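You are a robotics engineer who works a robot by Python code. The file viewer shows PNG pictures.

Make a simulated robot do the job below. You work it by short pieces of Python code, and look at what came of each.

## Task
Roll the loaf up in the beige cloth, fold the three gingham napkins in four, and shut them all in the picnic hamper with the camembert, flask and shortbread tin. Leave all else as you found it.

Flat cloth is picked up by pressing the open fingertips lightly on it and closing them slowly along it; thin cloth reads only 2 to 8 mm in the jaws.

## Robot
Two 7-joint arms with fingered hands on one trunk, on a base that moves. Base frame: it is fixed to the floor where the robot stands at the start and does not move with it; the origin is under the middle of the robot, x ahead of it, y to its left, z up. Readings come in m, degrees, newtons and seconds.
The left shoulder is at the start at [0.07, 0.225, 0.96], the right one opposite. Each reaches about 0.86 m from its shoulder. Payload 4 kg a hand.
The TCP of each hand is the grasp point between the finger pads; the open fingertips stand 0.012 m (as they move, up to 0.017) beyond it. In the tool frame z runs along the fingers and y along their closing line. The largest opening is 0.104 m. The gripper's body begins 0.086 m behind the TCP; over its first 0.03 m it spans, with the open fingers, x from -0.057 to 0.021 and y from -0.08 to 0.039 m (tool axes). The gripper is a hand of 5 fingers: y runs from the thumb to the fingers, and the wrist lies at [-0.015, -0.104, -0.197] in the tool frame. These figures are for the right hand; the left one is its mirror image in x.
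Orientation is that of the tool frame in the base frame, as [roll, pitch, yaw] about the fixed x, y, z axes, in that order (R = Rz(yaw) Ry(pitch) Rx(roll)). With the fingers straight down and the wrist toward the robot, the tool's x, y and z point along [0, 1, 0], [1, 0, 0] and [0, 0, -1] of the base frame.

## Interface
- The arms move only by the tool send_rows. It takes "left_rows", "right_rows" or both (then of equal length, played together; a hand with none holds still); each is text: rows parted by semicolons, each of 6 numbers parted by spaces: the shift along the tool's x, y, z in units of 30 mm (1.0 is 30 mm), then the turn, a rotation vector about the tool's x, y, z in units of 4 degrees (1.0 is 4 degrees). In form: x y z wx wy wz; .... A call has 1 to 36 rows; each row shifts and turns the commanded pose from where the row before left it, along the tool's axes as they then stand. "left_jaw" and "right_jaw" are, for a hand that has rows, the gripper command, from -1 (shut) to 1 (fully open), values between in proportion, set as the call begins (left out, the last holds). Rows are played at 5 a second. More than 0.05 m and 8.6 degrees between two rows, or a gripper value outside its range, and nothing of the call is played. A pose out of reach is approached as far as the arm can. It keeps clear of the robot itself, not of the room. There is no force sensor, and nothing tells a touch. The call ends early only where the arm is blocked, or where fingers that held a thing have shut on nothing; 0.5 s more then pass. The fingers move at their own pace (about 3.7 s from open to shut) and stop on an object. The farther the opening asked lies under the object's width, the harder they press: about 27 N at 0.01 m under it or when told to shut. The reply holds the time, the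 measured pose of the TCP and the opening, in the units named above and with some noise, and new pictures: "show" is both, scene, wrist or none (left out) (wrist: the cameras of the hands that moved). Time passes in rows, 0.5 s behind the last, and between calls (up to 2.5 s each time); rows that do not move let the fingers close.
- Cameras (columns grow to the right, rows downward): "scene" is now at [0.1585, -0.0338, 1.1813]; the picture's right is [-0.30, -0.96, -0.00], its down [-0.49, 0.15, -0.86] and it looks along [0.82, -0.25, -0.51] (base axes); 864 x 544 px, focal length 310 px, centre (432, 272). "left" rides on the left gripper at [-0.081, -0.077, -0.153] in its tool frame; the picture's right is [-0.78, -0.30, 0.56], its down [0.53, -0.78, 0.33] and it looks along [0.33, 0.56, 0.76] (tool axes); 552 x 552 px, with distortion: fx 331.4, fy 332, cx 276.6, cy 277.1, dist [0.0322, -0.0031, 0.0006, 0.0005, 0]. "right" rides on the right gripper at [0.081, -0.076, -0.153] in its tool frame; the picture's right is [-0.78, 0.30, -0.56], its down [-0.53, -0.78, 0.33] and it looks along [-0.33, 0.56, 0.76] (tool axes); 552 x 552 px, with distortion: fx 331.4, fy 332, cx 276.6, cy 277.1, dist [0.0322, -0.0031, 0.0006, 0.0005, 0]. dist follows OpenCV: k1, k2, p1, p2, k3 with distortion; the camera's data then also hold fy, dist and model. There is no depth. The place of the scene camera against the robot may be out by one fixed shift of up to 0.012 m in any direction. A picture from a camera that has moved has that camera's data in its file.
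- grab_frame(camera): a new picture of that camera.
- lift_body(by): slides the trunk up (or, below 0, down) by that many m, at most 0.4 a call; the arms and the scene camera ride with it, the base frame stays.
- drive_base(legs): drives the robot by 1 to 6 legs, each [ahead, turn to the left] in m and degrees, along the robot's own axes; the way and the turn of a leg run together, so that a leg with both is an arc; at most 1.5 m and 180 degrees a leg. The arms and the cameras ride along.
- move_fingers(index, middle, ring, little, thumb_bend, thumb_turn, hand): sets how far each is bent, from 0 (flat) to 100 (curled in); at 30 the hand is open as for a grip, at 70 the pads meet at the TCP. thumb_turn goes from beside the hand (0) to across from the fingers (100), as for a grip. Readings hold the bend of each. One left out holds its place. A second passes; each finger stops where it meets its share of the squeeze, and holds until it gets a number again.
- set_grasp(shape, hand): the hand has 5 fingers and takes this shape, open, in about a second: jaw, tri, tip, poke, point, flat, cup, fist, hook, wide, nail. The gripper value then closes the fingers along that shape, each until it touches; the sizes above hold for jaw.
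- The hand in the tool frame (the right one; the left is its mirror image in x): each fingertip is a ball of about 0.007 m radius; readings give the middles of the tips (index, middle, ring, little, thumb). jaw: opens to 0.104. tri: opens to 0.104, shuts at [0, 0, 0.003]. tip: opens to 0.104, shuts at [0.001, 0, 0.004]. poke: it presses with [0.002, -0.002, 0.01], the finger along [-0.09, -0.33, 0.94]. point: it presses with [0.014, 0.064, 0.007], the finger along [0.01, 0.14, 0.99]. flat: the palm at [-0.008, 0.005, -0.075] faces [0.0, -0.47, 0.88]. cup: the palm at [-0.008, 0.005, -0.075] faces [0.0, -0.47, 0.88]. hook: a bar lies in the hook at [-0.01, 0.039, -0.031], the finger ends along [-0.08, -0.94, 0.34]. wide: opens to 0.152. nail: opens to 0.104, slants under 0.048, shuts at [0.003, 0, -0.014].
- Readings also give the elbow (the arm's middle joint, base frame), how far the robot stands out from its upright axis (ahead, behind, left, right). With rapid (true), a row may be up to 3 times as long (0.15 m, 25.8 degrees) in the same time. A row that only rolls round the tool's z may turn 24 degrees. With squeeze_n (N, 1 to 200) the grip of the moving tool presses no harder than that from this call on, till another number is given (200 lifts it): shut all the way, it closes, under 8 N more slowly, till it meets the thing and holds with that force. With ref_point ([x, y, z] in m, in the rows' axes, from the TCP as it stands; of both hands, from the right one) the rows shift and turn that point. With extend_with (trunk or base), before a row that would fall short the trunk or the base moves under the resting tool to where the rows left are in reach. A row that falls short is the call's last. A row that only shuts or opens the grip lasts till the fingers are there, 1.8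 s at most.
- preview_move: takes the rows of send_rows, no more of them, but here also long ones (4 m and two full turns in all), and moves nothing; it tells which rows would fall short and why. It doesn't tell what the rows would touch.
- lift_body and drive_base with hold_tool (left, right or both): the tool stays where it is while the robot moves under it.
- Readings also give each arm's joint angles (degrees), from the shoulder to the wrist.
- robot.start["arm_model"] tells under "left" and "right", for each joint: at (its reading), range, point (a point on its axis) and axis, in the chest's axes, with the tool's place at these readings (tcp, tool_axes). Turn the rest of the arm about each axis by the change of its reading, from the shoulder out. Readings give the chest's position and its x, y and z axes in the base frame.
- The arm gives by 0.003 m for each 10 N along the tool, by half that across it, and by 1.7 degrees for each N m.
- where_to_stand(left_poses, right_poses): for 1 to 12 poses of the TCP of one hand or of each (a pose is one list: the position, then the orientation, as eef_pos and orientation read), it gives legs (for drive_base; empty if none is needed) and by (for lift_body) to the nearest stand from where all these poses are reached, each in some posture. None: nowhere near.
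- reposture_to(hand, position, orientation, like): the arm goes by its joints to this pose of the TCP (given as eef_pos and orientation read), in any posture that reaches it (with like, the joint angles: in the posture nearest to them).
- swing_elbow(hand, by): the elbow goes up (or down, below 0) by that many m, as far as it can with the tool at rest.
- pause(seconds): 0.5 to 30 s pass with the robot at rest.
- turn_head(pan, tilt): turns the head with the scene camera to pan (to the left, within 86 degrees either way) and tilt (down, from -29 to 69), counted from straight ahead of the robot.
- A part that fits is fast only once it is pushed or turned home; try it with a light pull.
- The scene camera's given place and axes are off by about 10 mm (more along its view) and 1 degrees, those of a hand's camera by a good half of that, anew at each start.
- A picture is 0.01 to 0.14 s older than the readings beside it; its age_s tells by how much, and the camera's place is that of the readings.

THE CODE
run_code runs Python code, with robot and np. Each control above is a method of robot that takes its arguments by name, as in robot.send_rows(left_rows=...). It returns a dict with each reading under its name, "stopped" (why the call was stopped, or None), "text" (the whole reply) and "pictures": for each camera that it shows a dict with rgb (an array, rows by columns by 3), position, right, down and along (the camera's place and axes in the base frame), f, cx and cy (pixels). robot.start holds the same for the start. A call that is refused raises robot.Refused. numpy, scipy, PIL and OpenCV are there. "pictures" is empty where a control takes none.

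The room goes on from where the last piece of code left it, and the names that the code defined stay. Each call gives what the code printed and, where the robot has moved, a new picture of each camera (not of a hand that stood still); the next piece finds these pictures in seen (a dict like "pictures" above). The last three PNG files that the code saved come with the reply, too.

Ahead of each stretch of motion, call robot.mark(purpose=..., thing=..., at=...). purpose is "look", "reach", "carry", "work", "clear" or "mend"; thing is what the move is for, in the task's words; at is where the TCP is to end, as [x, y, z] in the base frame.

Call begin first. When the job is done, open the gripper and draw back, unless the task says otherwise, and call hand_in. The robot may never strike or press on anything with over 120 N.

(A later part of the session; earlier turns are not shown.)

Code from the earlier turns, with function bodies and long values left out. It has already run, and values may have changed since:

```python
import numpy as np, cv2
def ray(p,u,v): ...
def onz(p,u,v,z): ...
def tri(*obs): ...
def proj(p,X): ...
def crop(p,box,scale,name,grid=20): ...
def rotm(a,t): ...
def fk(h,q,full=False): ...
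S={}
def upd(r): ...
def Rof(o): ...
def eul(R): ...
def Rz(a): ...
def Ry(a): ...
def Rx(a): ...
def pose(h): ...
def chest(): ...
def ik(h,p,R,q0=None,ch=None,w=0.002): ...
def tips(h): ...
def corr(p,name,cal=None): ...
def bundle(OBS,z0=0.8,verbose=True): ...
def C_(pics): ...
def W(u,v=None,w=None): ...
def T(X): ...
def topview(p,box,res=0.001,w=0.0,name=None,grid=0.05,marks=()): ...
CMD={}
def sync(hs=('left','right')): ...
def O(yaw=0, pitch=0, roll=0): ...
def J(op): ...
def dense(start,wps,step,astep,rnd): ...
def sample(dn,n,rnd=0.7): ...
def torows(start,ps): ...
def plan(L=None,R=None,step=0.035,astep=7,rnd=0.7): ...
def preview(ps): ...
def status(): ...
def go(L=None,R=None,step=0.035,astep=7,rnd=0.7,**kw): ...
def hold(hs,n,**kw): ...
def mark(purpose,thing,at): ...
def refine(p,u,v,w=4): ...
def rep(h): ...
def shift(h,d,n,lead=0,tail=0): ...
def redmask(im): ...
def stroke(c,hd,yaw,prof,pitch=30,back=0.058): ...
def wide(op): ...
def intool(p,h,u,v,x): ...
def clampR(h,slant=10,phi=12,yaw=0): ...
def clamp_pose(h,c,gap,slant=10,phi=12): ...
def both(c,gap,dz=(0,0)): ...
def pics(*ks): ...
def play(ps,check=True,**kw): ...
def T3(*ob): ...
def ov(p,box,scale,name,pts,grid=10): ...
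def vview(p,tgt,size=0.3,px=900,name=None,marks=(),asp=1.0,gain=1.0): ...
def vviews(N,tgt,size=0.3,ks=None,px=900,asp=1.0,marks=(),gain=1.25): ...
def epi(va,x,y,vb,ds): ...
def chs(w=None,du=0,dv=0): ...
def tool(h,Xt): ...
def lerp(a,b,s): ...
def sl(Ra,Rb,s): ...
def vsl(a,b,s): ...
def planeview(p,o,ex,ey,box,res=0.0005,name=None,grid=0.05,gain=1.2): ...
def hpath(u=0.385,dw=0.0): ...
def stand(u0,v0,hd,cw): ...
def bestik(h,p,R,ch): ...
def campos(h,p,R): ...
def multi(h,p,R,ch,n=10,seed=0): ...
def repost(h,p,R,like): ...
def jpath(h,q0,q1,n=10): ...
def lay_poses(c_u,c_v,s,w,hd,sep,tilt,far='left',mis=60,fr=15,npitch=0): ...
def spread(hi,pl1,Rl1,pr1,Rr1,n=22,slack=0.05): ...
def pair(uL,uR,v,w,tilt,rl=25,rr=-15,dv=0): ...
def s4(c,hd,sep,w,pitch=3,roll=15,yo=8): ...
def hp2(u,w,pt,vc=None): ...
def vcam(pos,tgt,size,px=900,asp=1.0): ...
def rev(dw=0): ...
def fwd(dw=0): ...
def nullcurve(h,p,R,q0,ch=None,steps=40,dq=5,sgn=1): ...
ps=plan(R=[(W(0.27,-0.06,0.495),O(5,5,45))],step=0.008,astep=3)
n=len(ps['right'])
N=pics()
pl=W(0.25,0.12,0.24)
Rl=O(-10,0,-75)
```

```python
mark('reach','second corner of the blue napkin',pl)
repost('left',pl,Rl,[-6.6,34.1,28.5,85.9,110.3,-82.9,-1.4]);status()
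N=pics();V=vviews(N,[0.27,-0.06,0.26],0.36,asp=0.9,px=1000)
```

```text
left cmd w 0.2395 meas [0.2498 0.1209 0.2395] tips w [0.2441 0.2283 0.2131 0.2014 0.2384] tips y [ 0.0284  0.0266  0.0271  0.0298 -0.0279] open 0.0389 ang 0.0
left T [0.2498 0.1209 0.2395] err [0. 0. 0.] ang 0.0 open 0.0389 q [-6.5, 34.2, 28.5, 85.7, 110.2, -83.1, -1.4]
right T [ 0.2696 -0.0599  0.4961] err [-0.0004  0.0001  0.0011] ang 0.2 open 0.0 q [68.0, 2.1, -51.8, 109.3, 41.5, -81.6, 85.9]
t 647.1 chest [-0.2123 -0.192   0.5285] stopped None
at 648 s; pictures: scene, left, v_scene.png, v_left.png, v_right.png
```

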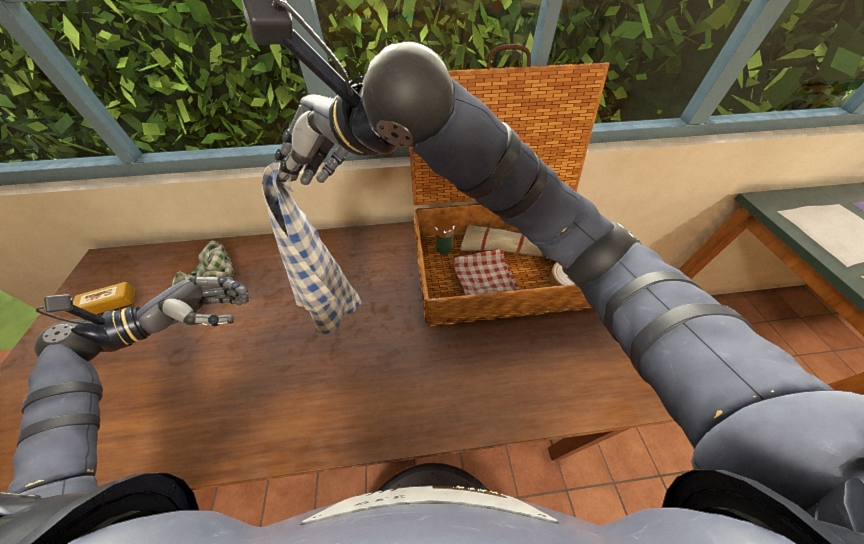

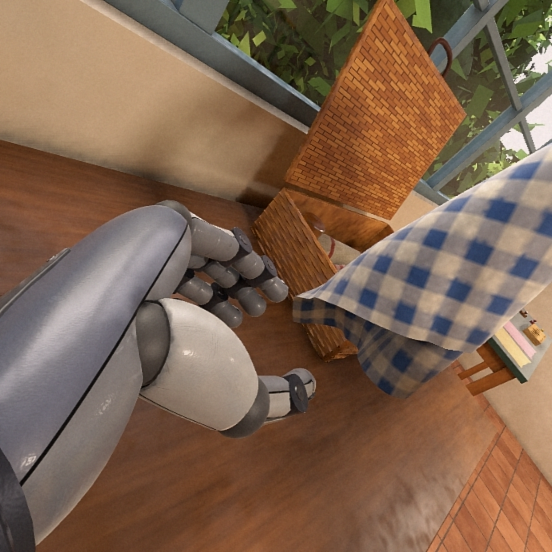

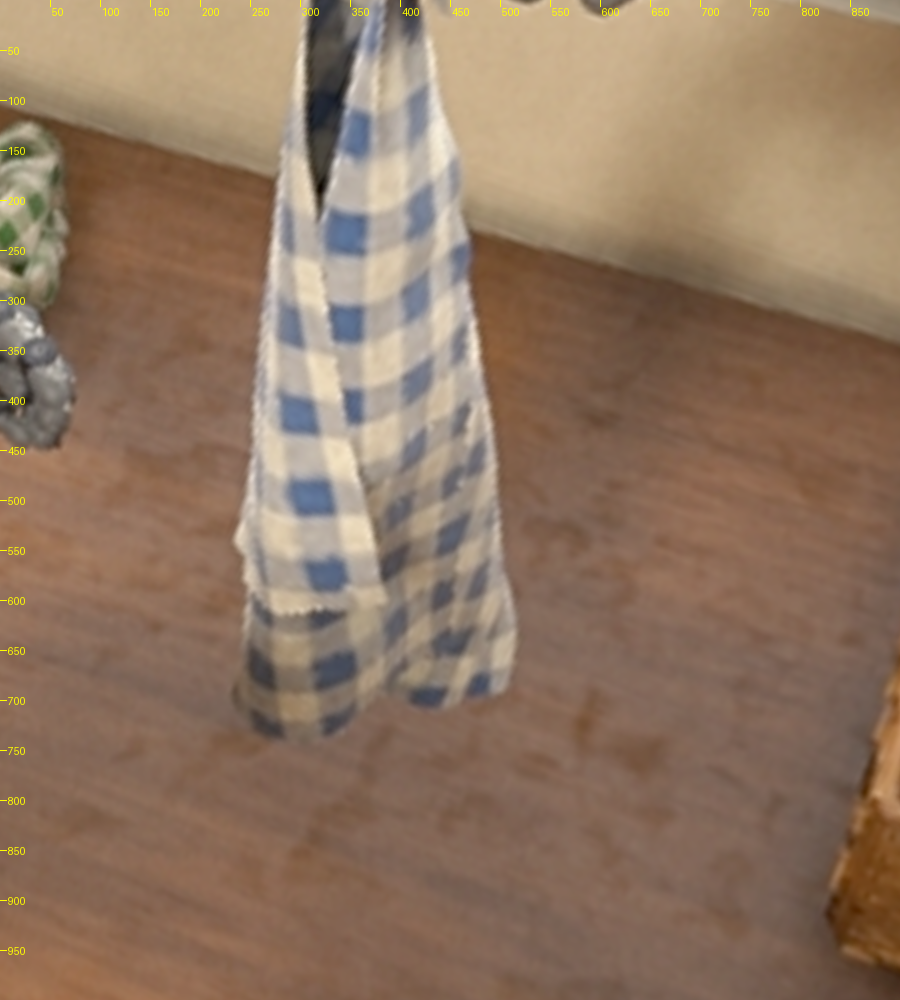

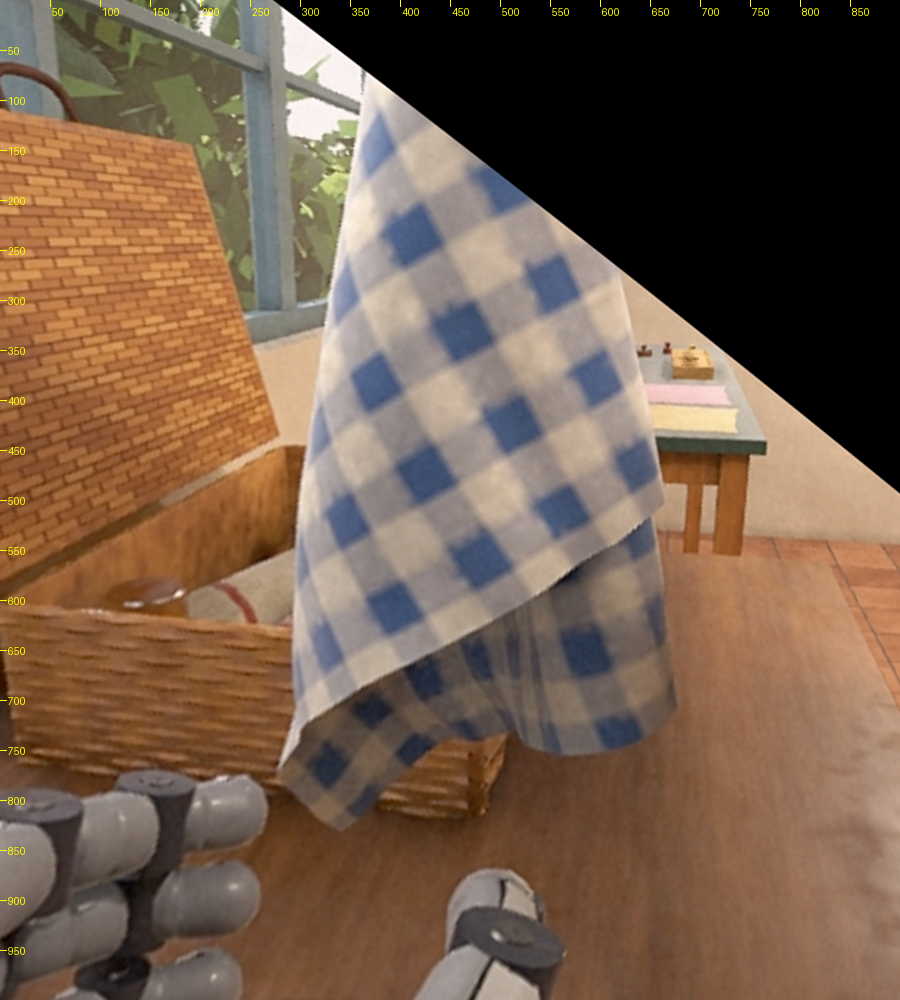

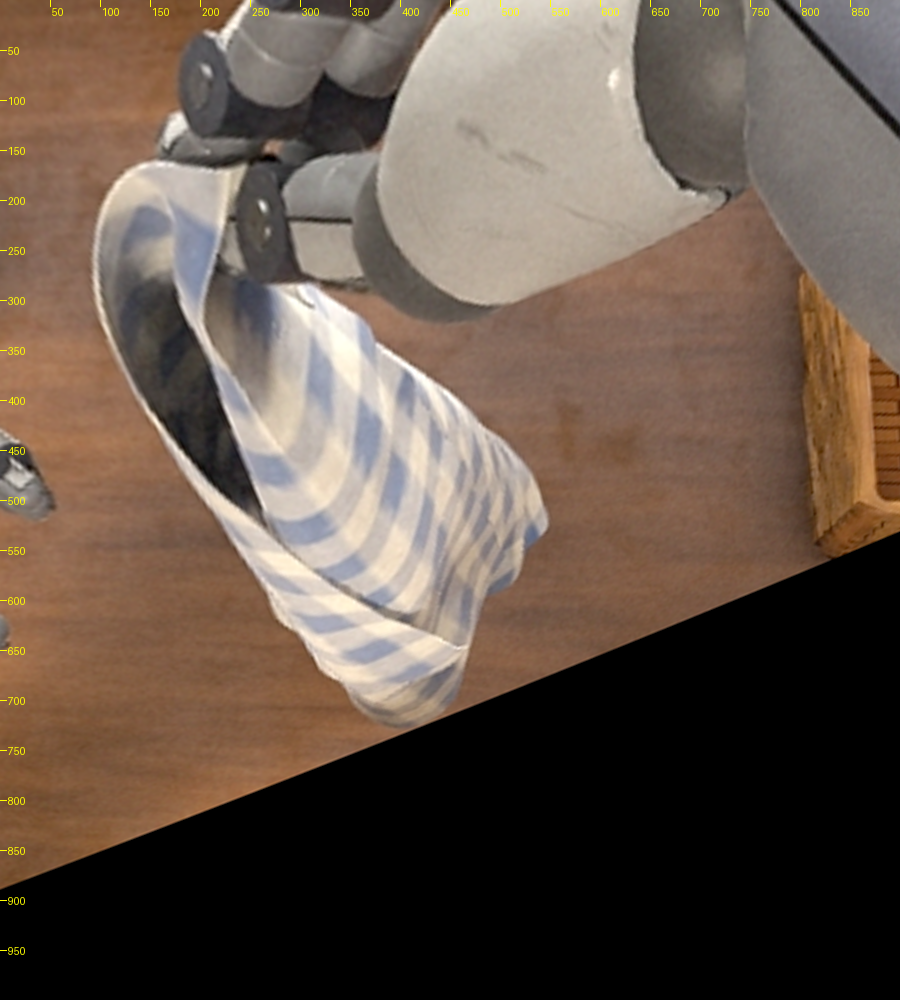

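```python
sc,le,ri=V['scene'],V['left'],V['right']
print('E',T3((sc,385,602),(ri,465,648)))
print('sq1',T3((sc,325,573),(ri,372,651)))
print('sq2',T3((sc,310,497),(ri,335,612)))
print('low corner',epi(le,342,830,sc,[0.3,0.34,0.38,0.42]))
for pt in [(562,510),(482,560),(392,607),(640,465),(662,505),(283,765),(675,710),(620,730)]:
    print(pt,epi(le,pt[0],pt[1],sc,[0.28,0.30,0.32,0.34,0.36]))
V6=vviews(N,[0.23,-0.07,0.25],0.14,asp=1.1,px=800)
```

```text
E (array([ 0.215 , -0.0634,  0.2678]), [0.0045, 0.0045])
sq1 (array([ 0.2146, -0.0364,  0.2719]), [0.0003, 0.0003])
sq2 (array([ 0.2249, -0.0282,  0.2966]), [0.0002, 0.0002])
low corner [([0.284, 0.026, 0.18], [270.0, 542.0]), ([0.295, -0.005, 0.157], [351.0, 578.0]), ([0.307, -0.035, 0.134], [429.0, 613.0]), ([0.318, -0.066, 0.111], [503.0, 646.0])]
(562, 510) [([0.225, -0.011, 0.273], [270.0, 526.0]), ([0.227, -0.03, 0.268], [324.0, 549.0]), ([0.229, -0.049, 0.262], [377.0, 572.0]), ([0.23, -0.069, 0.256], [430.0, 594.0]), ([0.232, -0.088, 0.251], [483.0, 617.0])]
(482, 560) [([0.248, -0.003, 0.259], [281.0, 501.0]), ([0.251, -0.022, 0.252], [333.0, 521.0]), ([0.254, -0.04, 0.245], [384.0, 541.0]), ([0.258, -0.059, 0.238], [435.0, 561.0]), ([0.261, -0.077, 0.232], [485.0, 580.0])]
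(392, 607) [([0.273, 0.008, 0.246], [286.0, 468.0]), ([0.278, -0.01, 0.238], [335.0, 485.0]), ([0.283, -0.028, 0.231], [384.0, 502.0]), ([0.288, -0.045, 0.223], [432.0, 519.0]), ([0.293, -0.063, 0.215], [480.0, 535.0])]
(640, 465) [([0.203, -0.016, 0.287], [251.0, 551.0]), ([0.203, -0.036, 0.282], [306.0, 577.0]), ([0.204, -0.055, 0.278], [361.0, 603.0]), ([0.204, -0.074, 0.273], [416.0, 629.0]), ([0.204, -0.094, 0.268], [471.0, 655.0])]
(662, 505) [([0.196, -0.013, 0.276], [237.0, 585.0]), ([0.196, -0.032, 0.271], [290.0, 612.0]), ([0.196, -0.052, 0.265], [343.0, 640.0]), ([0.195, -0.071, 0.26], [397.0, 668.0]), ([0.195, -0.09, 0.254], [450.0, 696.0])]
(283, 765) [([0.297, 0.037, 0.208], [253.0, 469.0]), ([0.304, 0.022, 0.197], [296.0, 485.0]), ([0.311, 0.006, 0.187], [339.0, 500.0]), ([0.318, -0.009, 0.176], [381.0, 515.0]), ([0.325, -0.025, 0.166], [422.0, 529.0])]
(675, 710) [([0.189, 0.009, 0.222], [188.0, 673.0]), ([0.188, -0.009, 0.213], [234.0, 705.0]), ([0.188, -0.027, 0.204], [279.0, 736.0]), ([0.187, -0.044, 0.194], [324.0, 767.0]), ([0.186, -0.062, 0.185], [369.0, 798.0])]
(620, 730) [([0.204, 0.012, 0.216], [201.0, 649.0]), ([0.205, -0.005, 0.206], [246.0, 678.0]), ([0.205, -0.023, 0.196], [291.0, 707.0]), ([0.205, -0.04, 0.186], [336.0, 736.0]), ([0.205, -0.058, 0.177], [380.0, 764.0])]
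at 648 s; pictures: v_scene.png, v_left.png, v_right.png
```

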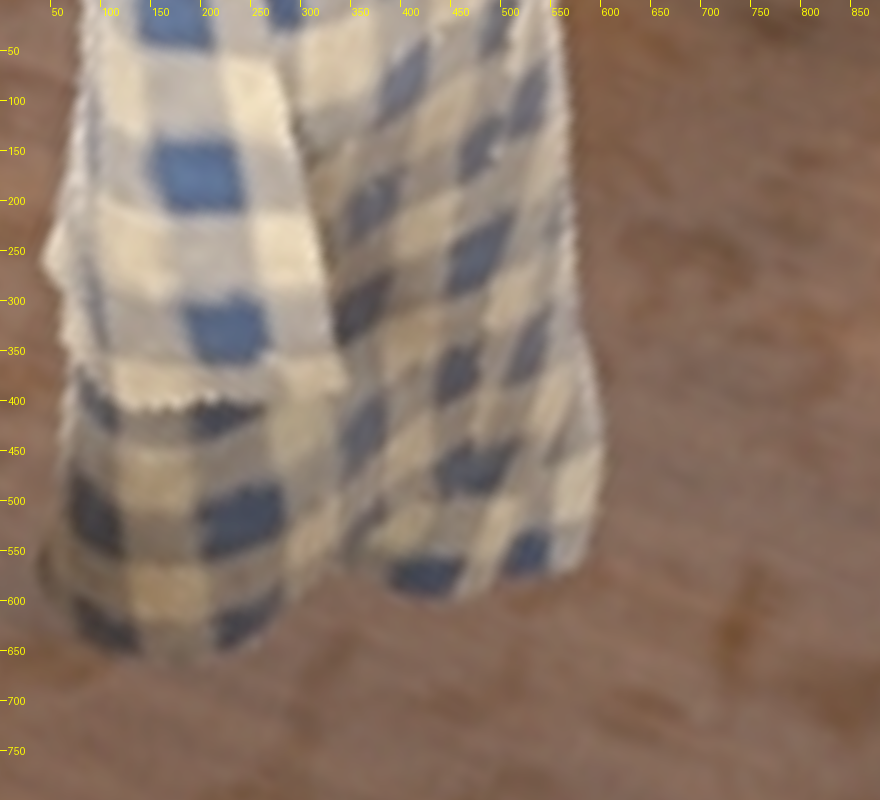

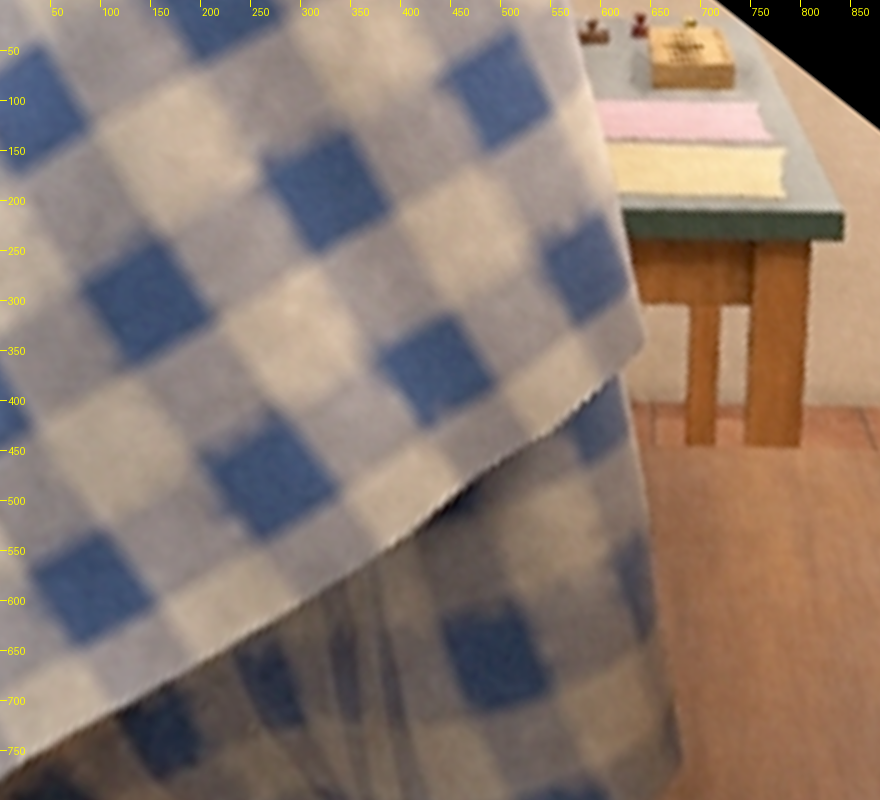

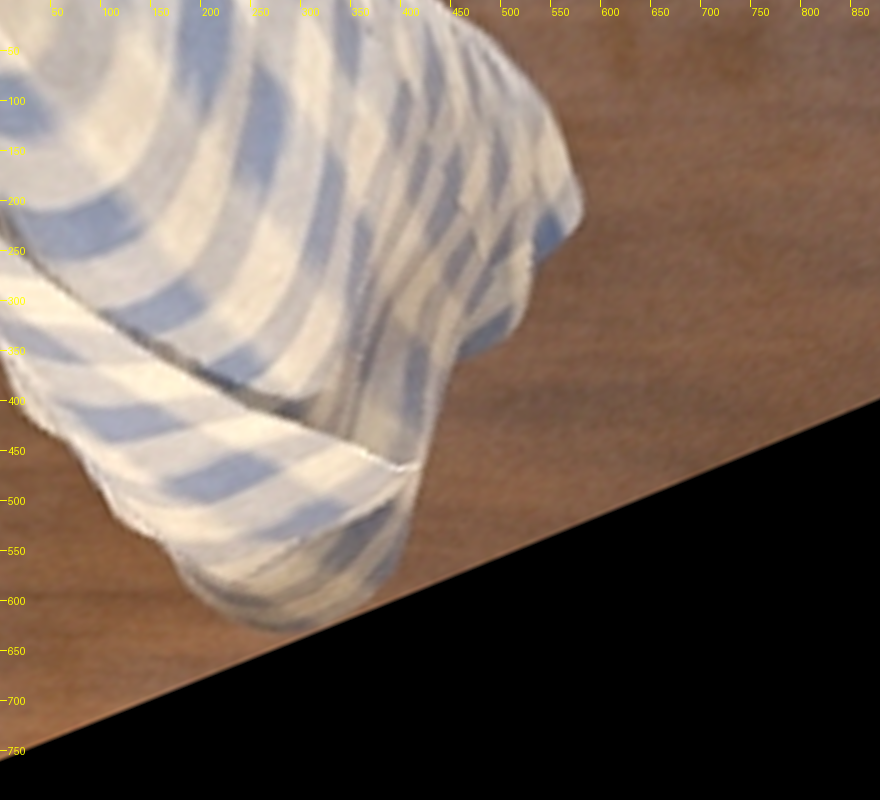

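```python
for cw in (0.53,0.63):
  for p in [(0.30,-0.08,0.45),(0.28,-0.12,0.45)]:
    for o in [(-30,0,0),(-45,0,10),(-60,0,10),(-30,0,-20),(0,0,-25),(-45,20,0),(-75,10,10)]:
        q=np.array(S['right_joint angles'],float)
        p0,R0=CMD['right']
        for s in np.linspace(0.1,1,10):
            a=ik('right',lerp(p0,W(*p),s),sl(R0,O(*o),s),q,chs(0.5285+(cw-0.5285)*s));q=a[0]
        print(cw,p,o,a[:3])
```

```text
0.53 (0.3, -0.08, 0.45) (-30, 0, 0) (array([  99.3,  -17.7,  -78.1,   70.6,   58.6, -113. ,  101.9]), 0.0, 0.0)
0.53 (0.3, -0.08, 0.45) (-45, 0, 10) (array([ 101.4,  -16.8,  -81.3,   73.4,   62.4, -113. ,  123.3]), 0.0, 0.0)
0.53 (0.3, -0.08, 0.45) (-60, 0, 10) (array([ 109.1,  -21. ,  -90. ,   65. ,   76.5, -112. ,  136. ]), 0.0022, 0.7)
0.53 (0.3, -0.08, 0.45) (-30, 0, -20) (array([ 108.7,  -21. ,  -90. ,   61.9,   74.4, -111.3,   91.7]), 0.0208, 6.4)
0.53 (0.3, -0.08, 0.45) (0, 0, -25) (array([ 108.6,  -21. ,  -90. ,   67.2,   66.8, -103.9,   67.5]), 0.0028, 0.9)
0.53 (0.3, -0.08, 0.45) (-45, 20, 0) (array([ 111.1,  -21. ,  -95.4,   74.3,   66.6, -113. ,  122.1]), 0.0177, 6.1)
0.53 (0.3, -0.08, 0.45) (-75, 10, 10) (array([ 113.8,  -21. ,  -96.9,   67.1,   84.3, -113. ,  148.5]), 0.0266, 9.3)
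0.53 (0.28, -0.12, 0.45) (-30, 0, 0) (array([ 102.1,   -9.4,  -81.2,   83.5,   66. , -113. ,  108.3]), 0.0, 0.0)
0.53 (0.28, -0.12, 0.45) (-45, 0, 10) (array([ 104. ,   -8.9,  -83.7,   86. ,   68.7, -113. ,  129.3]), 0.0, 0.0)
0.53 (0.28, -0.12, 0.45) (-60, 0, 10) (array([ 110.7,  -13.6,  -90.8,   77.7,   80.6, -113. ,  141.8]), 0.0, 0.0)
0.53 (0.28, -0.12, 0.45) (-30, 0, -20) (array([ 113. ,  -21. ,  -95.9,   63.2,   82.4, -113. ,   93. ]), 0.0006, 0.2)
0.53 (0.28, -0.12, 0.45) (0, 0, -25) (array([ 102.5,  -14.4,  -83.2,   79.3,   59.7, -113. ,   69.1]), 0.0, 0.0)
0.53 (0.28, -0.12, 0.45) (-45, 20, 0) (array([ 117.7,  -21. , -101.5,   78.2,   77. , -113. ,  127.1]), 0.0017, 0.6)
0.53 (0.28, -0.12, 0.45) (-75, 10, 10) (array([ 119.3,  -21. , -103.1,   70. ,   93.6, -113. ,  150.9]), 0.0093, 3.5)
0.63 (0.3, -0.08, 0.45) (-30, 0, 0) (array([  82.1,  -17.4,  -78.7,   74.7,   42.2, -113. ,  102.6]), 0.0, 0.0)
0.63 (0.3, -0.08, 0.45) (-45, 0, 10) (array([  84.8,  -16.6,  -82.8,   77.1,   47. , -113. ,  124.8]), 0.0, 0.0)
0.63 (0.3, -0.08, 0.45) (-60, 0, 10) (array([  92.1,  -21. ,  -90. ,   68.3,   61. , -112.9,  139.6]), 0.0013, 0.4)
0.63 (0.3, -0.08, 0.45) (-30, 0, -20) (array([  92.8,  -21. ,  -90. ,   64.8,   60.3, -111.4,   95.3]), 0.0193, 6.0)
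0.63 (0.3, -0.08, 0.45) (0, 0, -25) (array([  91. ,  -21. ,  -90. ,   70.3,   50. , -105.6,   70.2]), 0.0023, 0.7)
0.63 (0.3, -0.08, 0.45) (-45, 20, 0) (array([  95.4,  -21. ,  -98.5,   76.1,   54. , -113. ,  126.3]), 0.0181, 6.8)
0.63 (0.3, -0.08, 0.45) (-75, 10, 10) (array([  97.8,  -21. ,  -97.6,   69.3,   71.3, -113. ,  153.3]), 0.0259, 9.3)
0.63 (0.28, -0.12, 0.45) (-30, 0, 0) (array([  86.2,   -9.2,  -83.4,   87.4,   51.3, -113. ,  110.2]), 0.0, 0.0)
0.63 (0.28, -0.12, 0.45) (-45, 0, 10) (array([  88.5,   -8.8,  -86.6,   89.5,   54.5, -113. ,  131.8]), 0.0, 0.0)
0.63 (0.28, -0.12, 0.45) (-60, 0, 10) (array([  95.2,  -13.7,  -92.9,   81.3,   67.4, -113. ,  146.4]), 0.0, 0.0)
0.63 (0.28, -0.12, 0.45) (-30, 0, -20) (array([  97.3,  -20.8,  -96.3,   66.7,   69.1, -113. ,   98.5]), 0.0, 0.0)
0.63 (0.28, -0.12, 0.45) (0, 0, -25) (array([  86.6,  -14.3,  -86. ,   82.5,   45.2, -113. ,   71.2]), 0.0, 0.0)
0.63 (0.28, -0.12, 0.45) (-45, 20, 0) (array([ 102.5,  -21. , -105.3,   80.9,   65.7, -113. ,  133.7]), 0.0044, 1.8)
0.63 (0.28, -0.12, 0.45) (-75, 10, 10) (array([ 103.3,  -21. , -104. ,   72.7,   81.3, -113. ,  157.7]), 0.0096, 3.7)
at 648 s; pictures: none, as the robot has not moved
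```

```python
ps=plan(R=[(W(0.28,-0.105,0.435),O(-35,0,10))],step=0.012,astep=5)
t=preview(ps);print(len(ps['right']),t[:300])
if t.startswith('every'):
    mark('work','blue gingham napkin',W(0.28,-0.105,0.435))
    play(ps,check=False)
    N=pics();V=vviews(N,[0.27,-0.09,0.24],0.4,asp=0.9,px=1000)
```

```text
13 every row is in reach
right fingertips at the last pose, as now bent (base frame): [[0.869, -1.165, 1.234], [0.858, -1.18, 1.23], [0.849, -1.194, 1.23], [0.842, -1.211, 1.24], [0.857, -1.167, 1.233]]
left T [0.2501 0.1202 0.2396] err [ 0.0003 -0.0006  0.0001] ang 0.1 open 0.0389 q [-6.2, 34.0, 28.9, 85.9, 109.9, -83.5, -1.0]
right T [ 0.28   -0.1049  0.4357] err [-0.      0.0001  0.0007] ang 0.3 open 0.0 q [107.6, -7.8, -88.7, 88.4, 71.6, -102.8, 124.5]
t 651.8 chest [-0.2121 -0.1924  0.5266] stopped None
at 652 s; pictures: scene, right, v_scene.png, v_left.png, v_right.png
```

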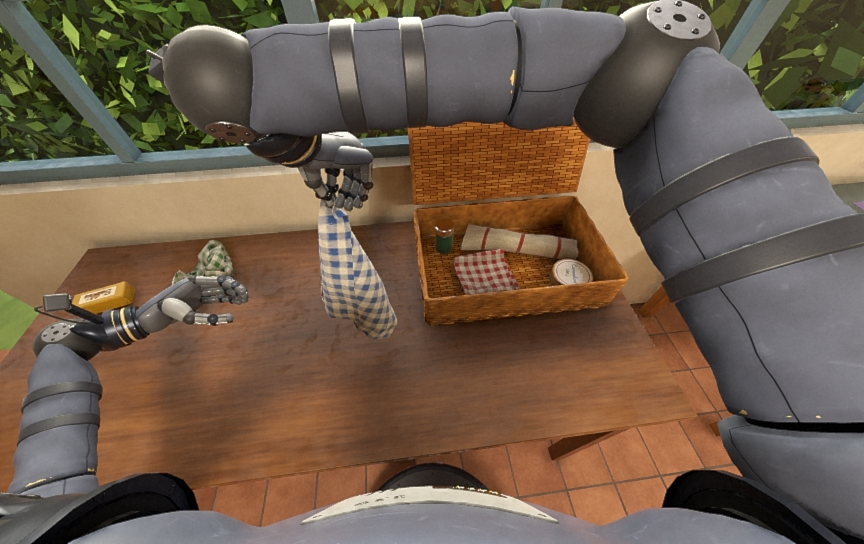

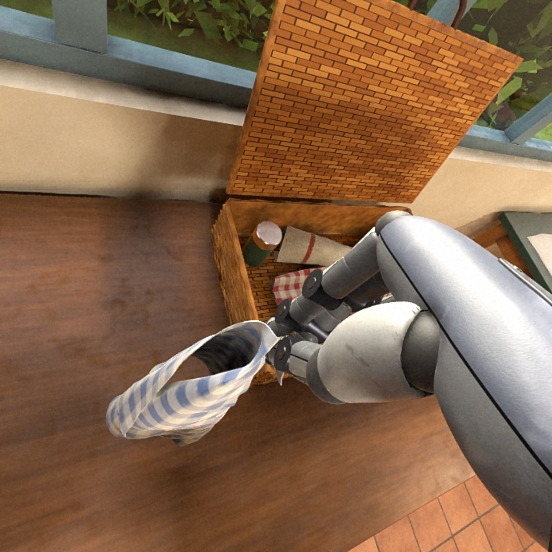

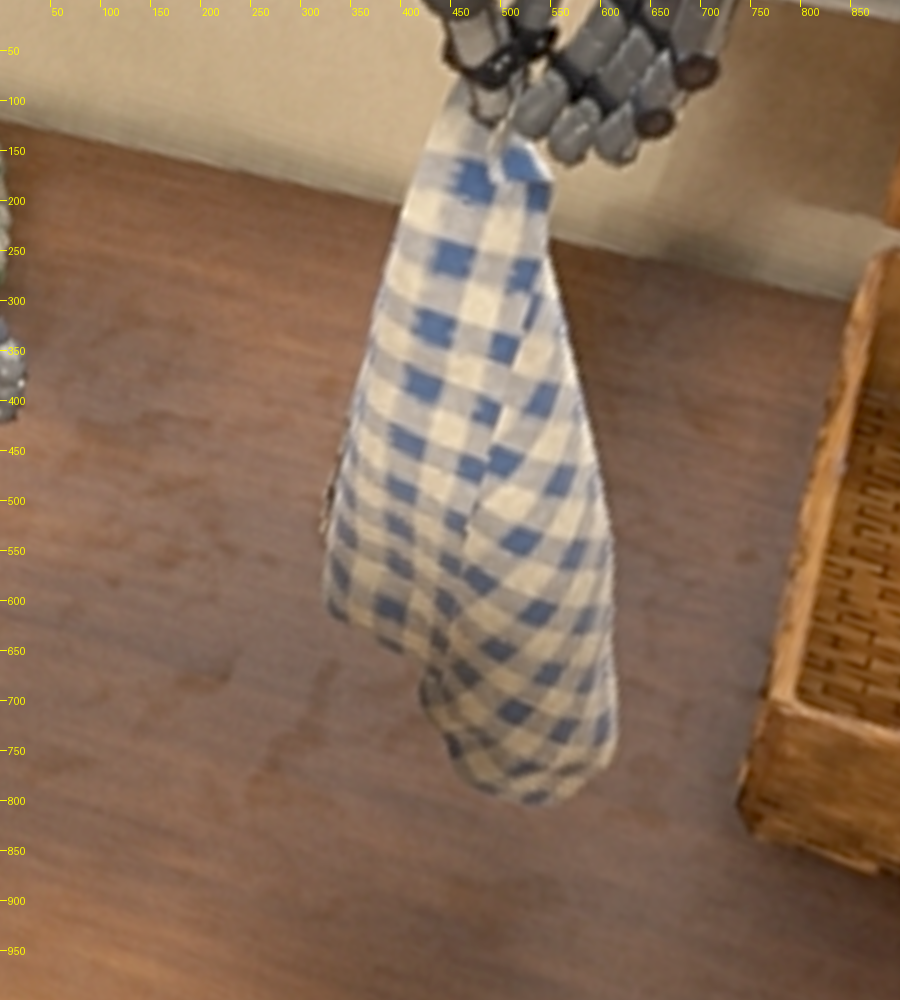

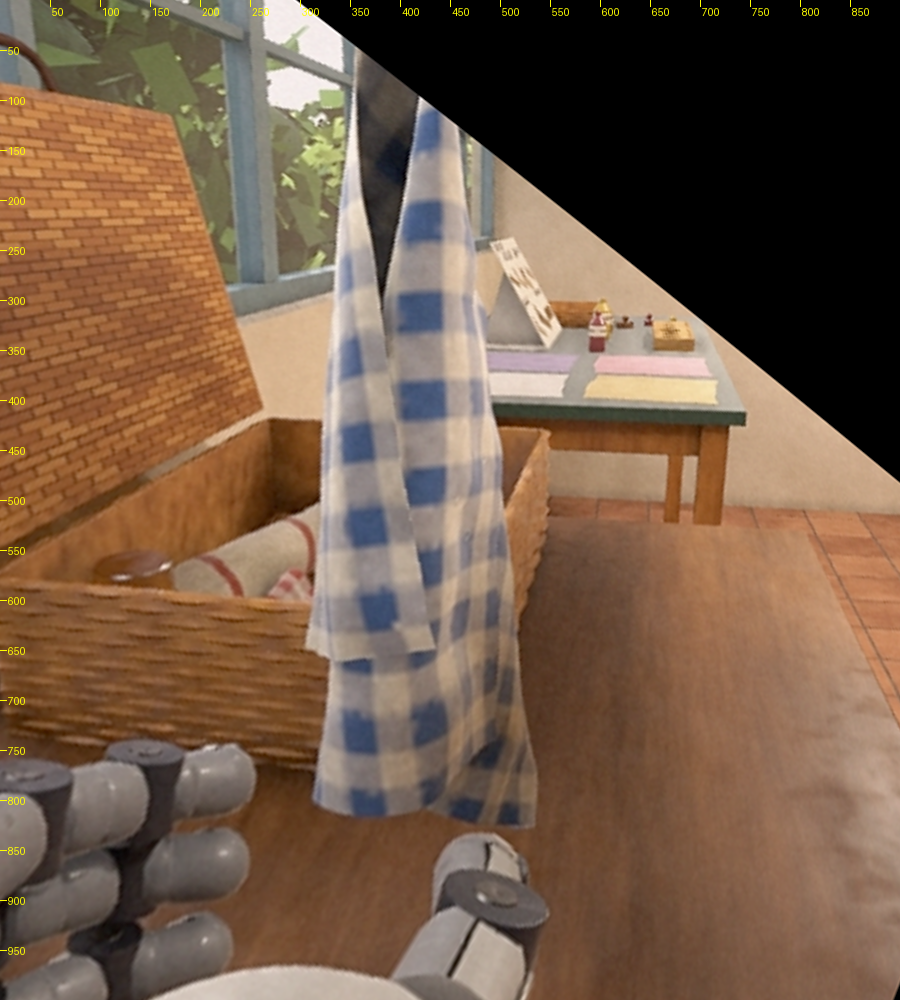

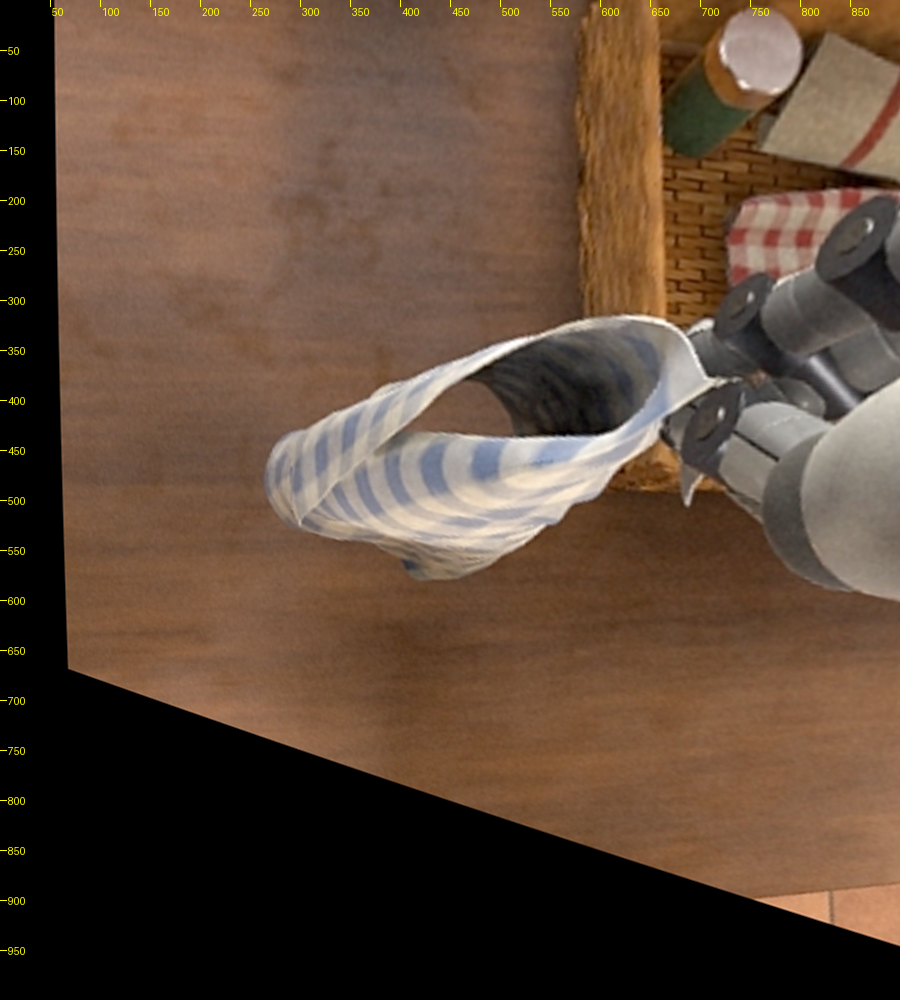

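```python
N=pics()
V=vviews(N,[0.285,-0.02,0.2],0.14,asp=1.1,px=800)
```

```text
at 653 s; pictures: v_scene.png, v_left.png, v_right.png
```

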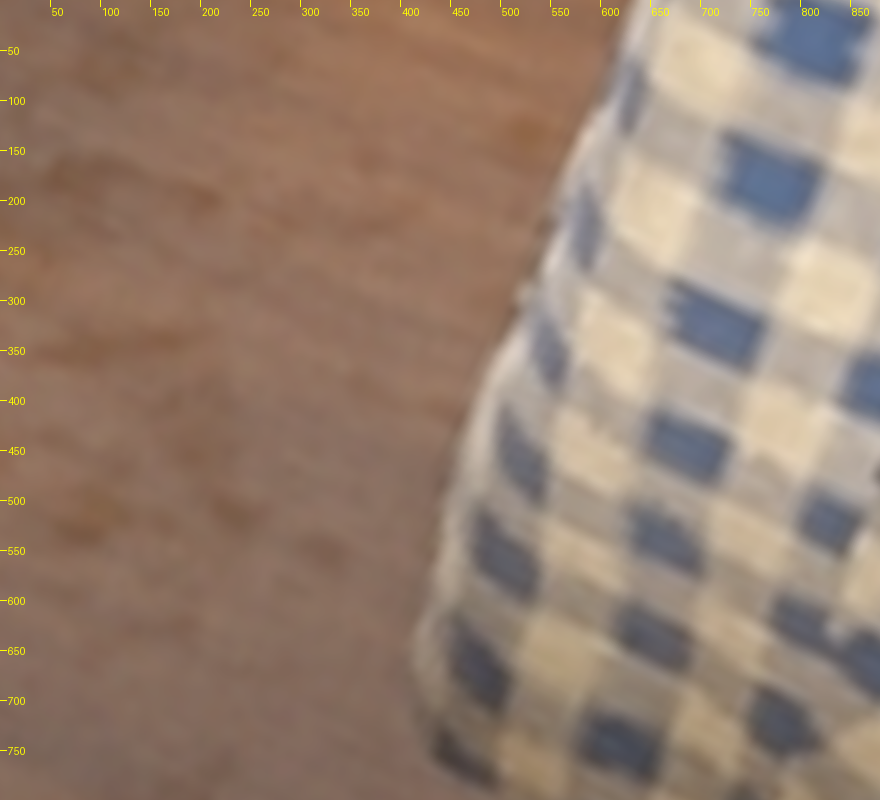

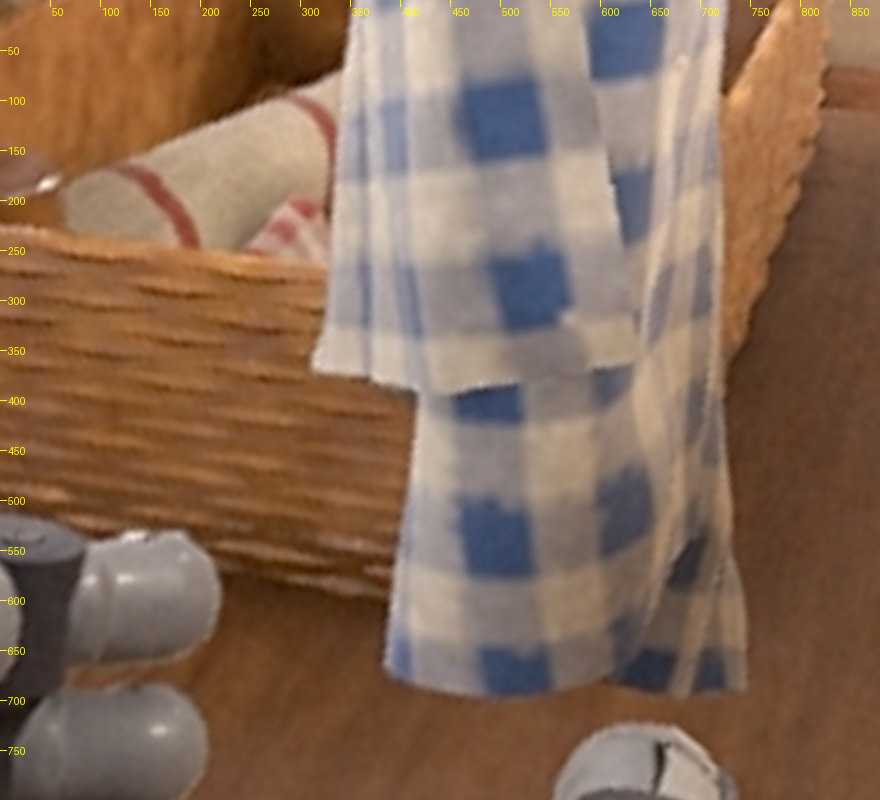

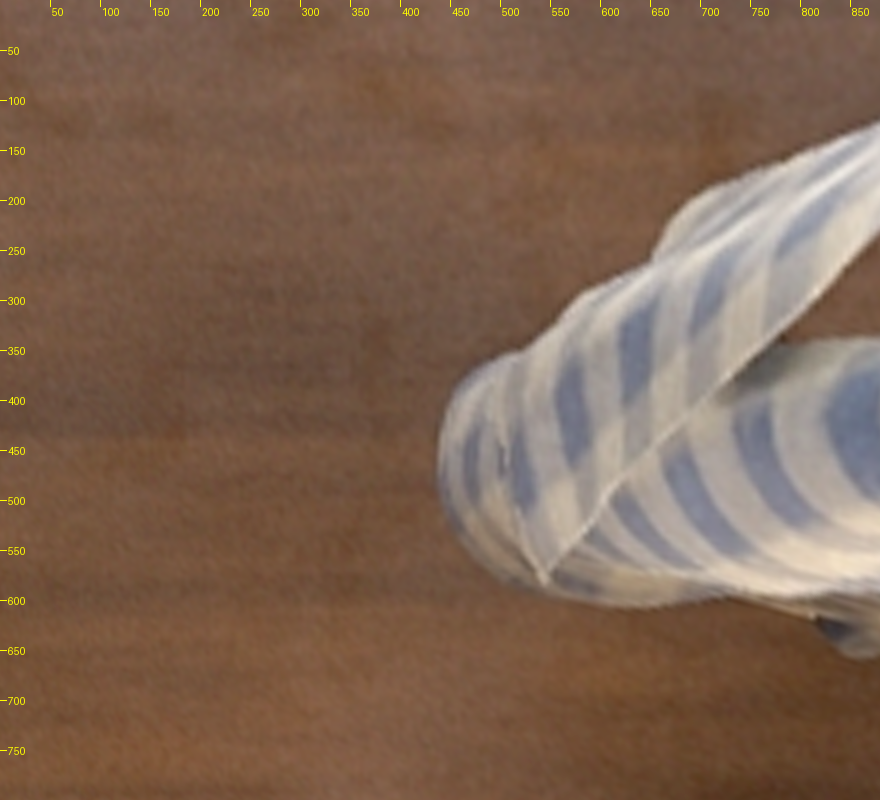

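```python
print('E',T3((V['left'],635,365),(V['right'],545,583)))
V7=vviews(N,[0.25,-0.09,0.2],0.26,asp=1.0,px=1000)
```

```text
E (array([ 0.2536, -0.038 ,  0.2028]), [0.0006, 0.0006])
at 653 s; pictures: v_scene.png, v_left.png, v_right.png
```

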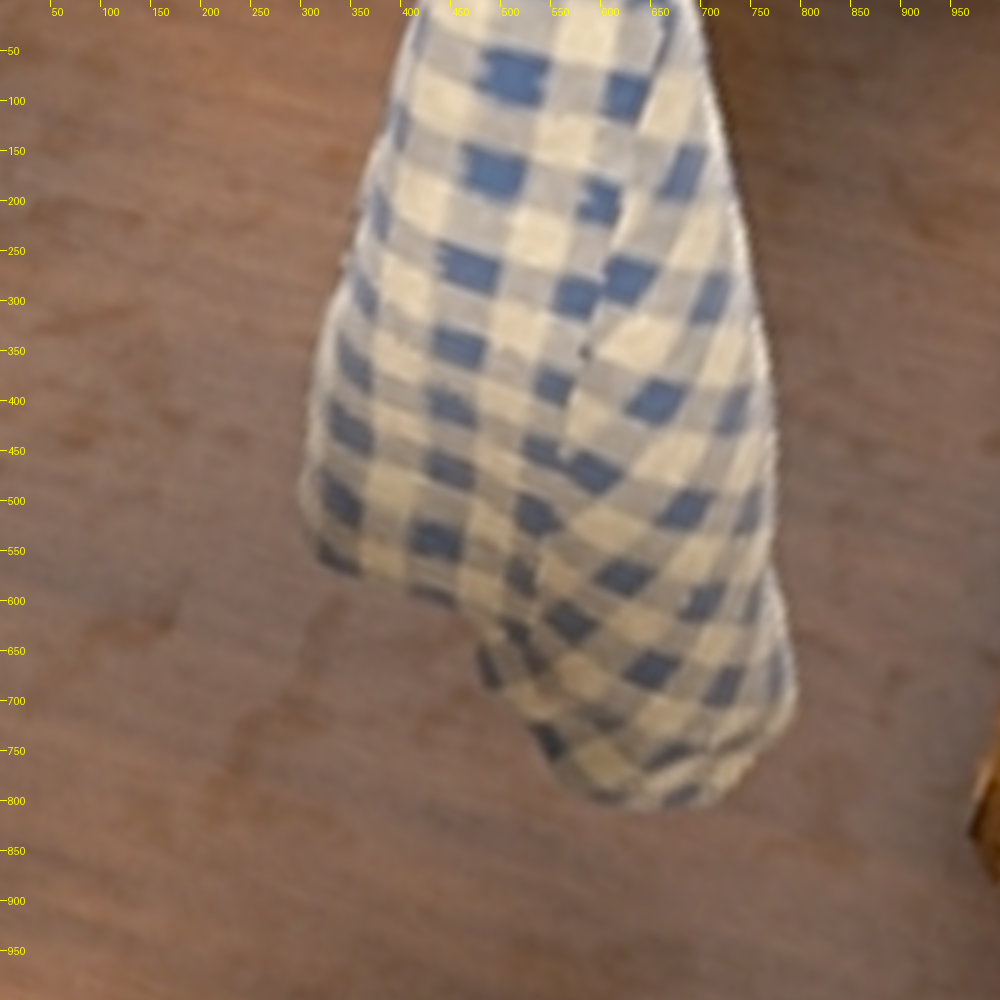

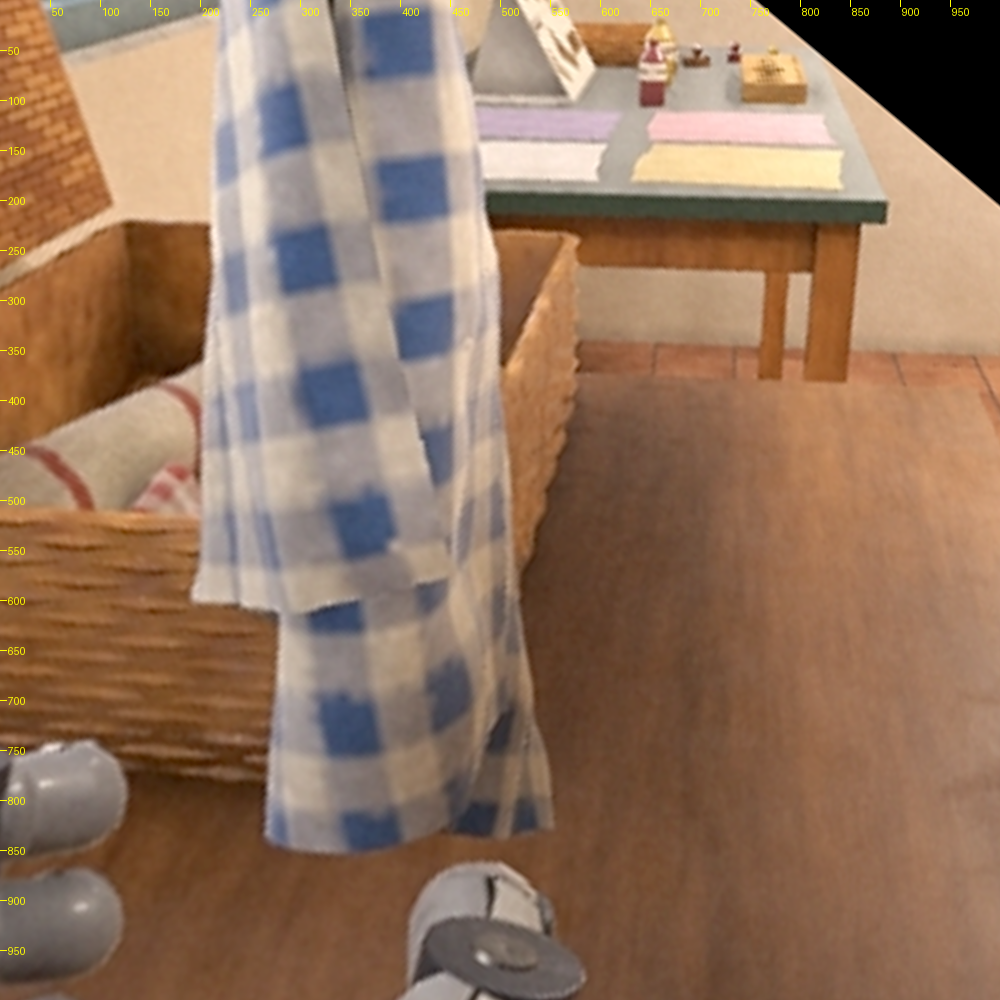

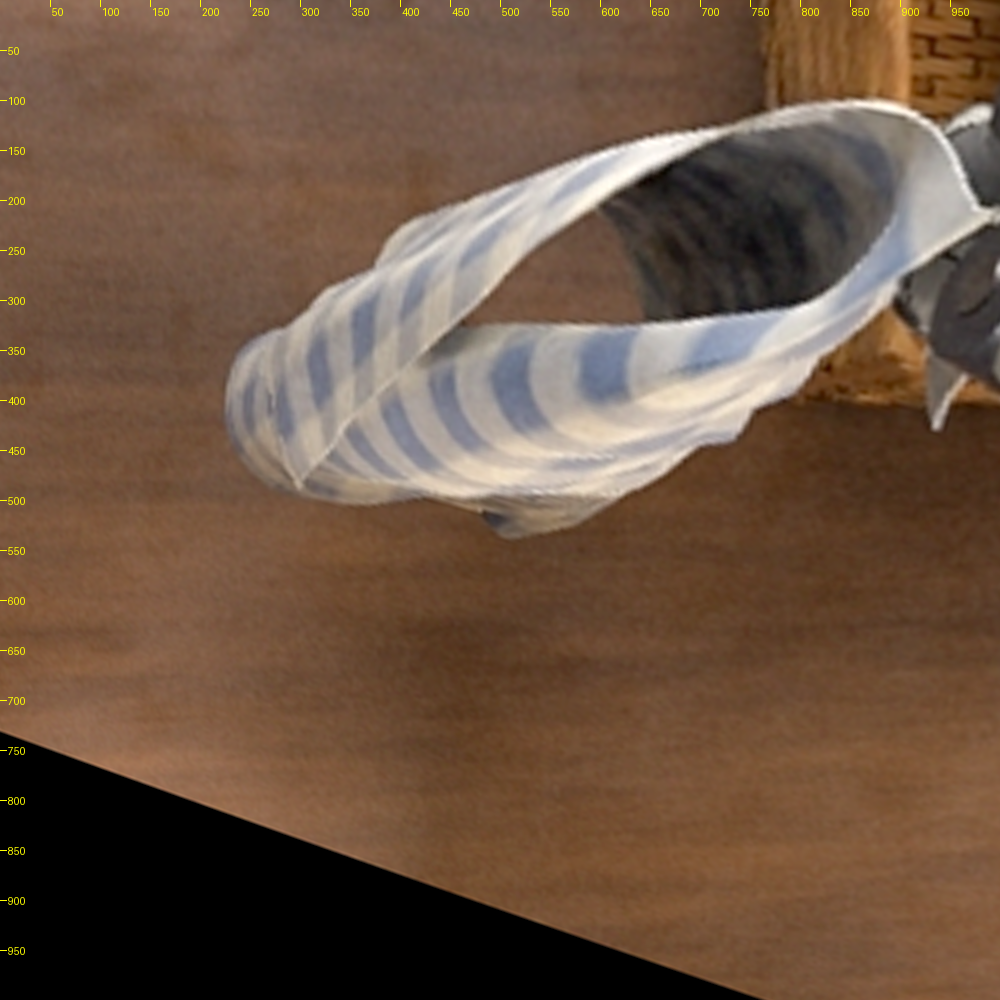

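```python
def curve_match(va,pa,vb,polyb,ds=np.linspace(0.15,0.5,351)):
    polyb=np.array(polyb,float);P=np.vstack([np.linspace(polyb[i],polyb[i+1],40) for i in range(len(polyb)-1)])
    out=[]
    for x,y in pa:
        d=np.array(va['along'])+(x-va['cx'])/va['f']*np.array(va['right'])+(y-va['cy'])/va['f']*np.array(va['down']);d/=np.linalg.norm(d)
        X=va['position']+np.outer(ds,d);px=proj(vb,X)
        D=np.linalg.norm(px[:,None]-P[None],axis=2).min(1);i=D.argmin()
        out.append((T(X[i]).round(3).tolist(),round(float(D[i]),1),px[i].round(0).tolist()))
    return out
hemR=[(985,210),(940,125),(860,100),(740,125),(600,205),(520,265),(470,320),(400,380),(303,488)]
for o in curve_match(V7['left'],[(325,0),(345,100),(365,200),(385,290),(405,380),(425,470),(445,575)],V7['right'],hemR[3:]): print('hem',o)
for a,b in [((362,527),(284,400)),((335,395),(320,370)),((305,260),(365,325)),((283,117),(415,290))]: print('sq',T3((V7['left'],)+a,(V7['right'],)+b))
for a,b in [((400,40),(515,375)),((415,190),(447,410)),((425,327),(398,435)),((437,455),(355,450)),((350,725),(250,410))]: print('tube',T3((V7['left'],)+a,(V7['right'],)+b))
for a,b in [((400,40),(447,410)),((415,190),(398,435)),((425,327),(355,450))]: print('tube alt',T3((V7['left'],)+a,(V7['right'],)+b))
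```

```text
hem ([0.283, -0.062, 0.325], 0.7, [477.0, 313.0])
hem ([0.279, -0.058, 0.306], 0.5, [436.0, 349.0])
hem ([0.274, -0.053, 0.285], 1.8, [399.0, 381.0])
hem ([0.27, -0.05, 0.266], 0.5, [375.0, 408.0])
hem ([0.265, -0.047, 0.247], 0.8, [352.0, 433.0])
hem ([0.26, -0.044, 0.227], 1.1, [330.0, 457.0])
hem ([0.256, -0.041, 0.202], 1.6, [311.0, 477.0])
sq (array([ 0.2736, -0.0337,  0.2164]), [0.0007, 0.0007])
sq (array([ 0.2794, -0.0402,  0.245 ]), [0.0, 0.0])
sq (array([ 0.2867, -0.0476,  0.2731]), [0.0, 0.0])
sq (array([ 0.2909, -0.054 ,  0.3023]), [0.0006, 0.0006])
tube (array([ 0.2713, -0.0712,  0.3166]), [0.002, 0.002])
tube (array([ 0.2668, -0.0632,  0.2856]), [0.0016, 0.0016])
tube (array([ 0.2634, -0.0567,  0.2562]), [0.0011, 0.0011])
tube (array([ 0.2604, -0.05  ,  0.228 ]), [0.0016, 0.0016])
tube (array([ 0.2751, -0.0265,  0.1692]), [0.0008, 0.0008])
tube alt (array([ 0.2666, -0.0579,  0.3181]), [0.0, 0.0])
tube alt (array([ 0.2631, -0.0527,  0.2879]), [0.0001, 0.0001])
tube alt (array([ 0.2606, -0.0468,  0.2593]), [0.0004, 0.0004])
at 653 s; pictures: none, as the robot has not moved
```

```python
Rl=O(10,0,-80)
ps=plan(L=[(W(0.288,-0.025,0.362),Rl)],step=0.025)
t=preview(ps);print(t[:200])
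for p in [(0.30,-0.09,0.362),(0.31,-0.045,0.225)]: print(ik('left',W(*p),Rl))
mark('reach','second corner of the blue napkin',W(0.305,-0.04,0.22))
play(ps,jl=0.02)
N=pics();V=vviews(N,[0.285,-0.075,0.36],0.14,asp=1.1,px=800)
```

```text
every row is in reach
left fingertips at the last pose, as now bent (base frame): [[0.891, -1.088, 1.168], [0.89, -1.086, 1.151], [0.888, -1.08, 1.135], [0.886, -1.064, 1.122], [0.837, -1.101, 1.162]]
(array([  2.1,   2.6,  18.2, 127.1,  60.5, -68.2,  42.8]), 0.0, 0.0, array([ 0.487, -1.06 ,  0.998]))
(array([ -6.9,   8.7,  18.2, 105.7,  81.9, -54.5,  14.4]), 0.0, 0.0, array([ 0.436, -1.023,  1.002]))
left T [ 0.2885 -0.026   0.363 ] err [ 0.0005 -0.001   0.001 ] ang 0.3 open 0.0194 q [-7.3, 24.8, 19.4, 125.4, 78.1, -52.9, 45.3]
right T [ 0.2796 -0.1045  0.4359] err [-0.0004  0.0005  0.0009] ang 0.2 open 0.0 q [107.6, -7.8, -88.7, 88.4, 71.5, -102.7, 124.5]
t 655.6 chest [-0.2123 -0.1922  0.5266] stopped None
at 656 s; pictures: scene, left, v_scene.png, v_left.png, v_right.png
```

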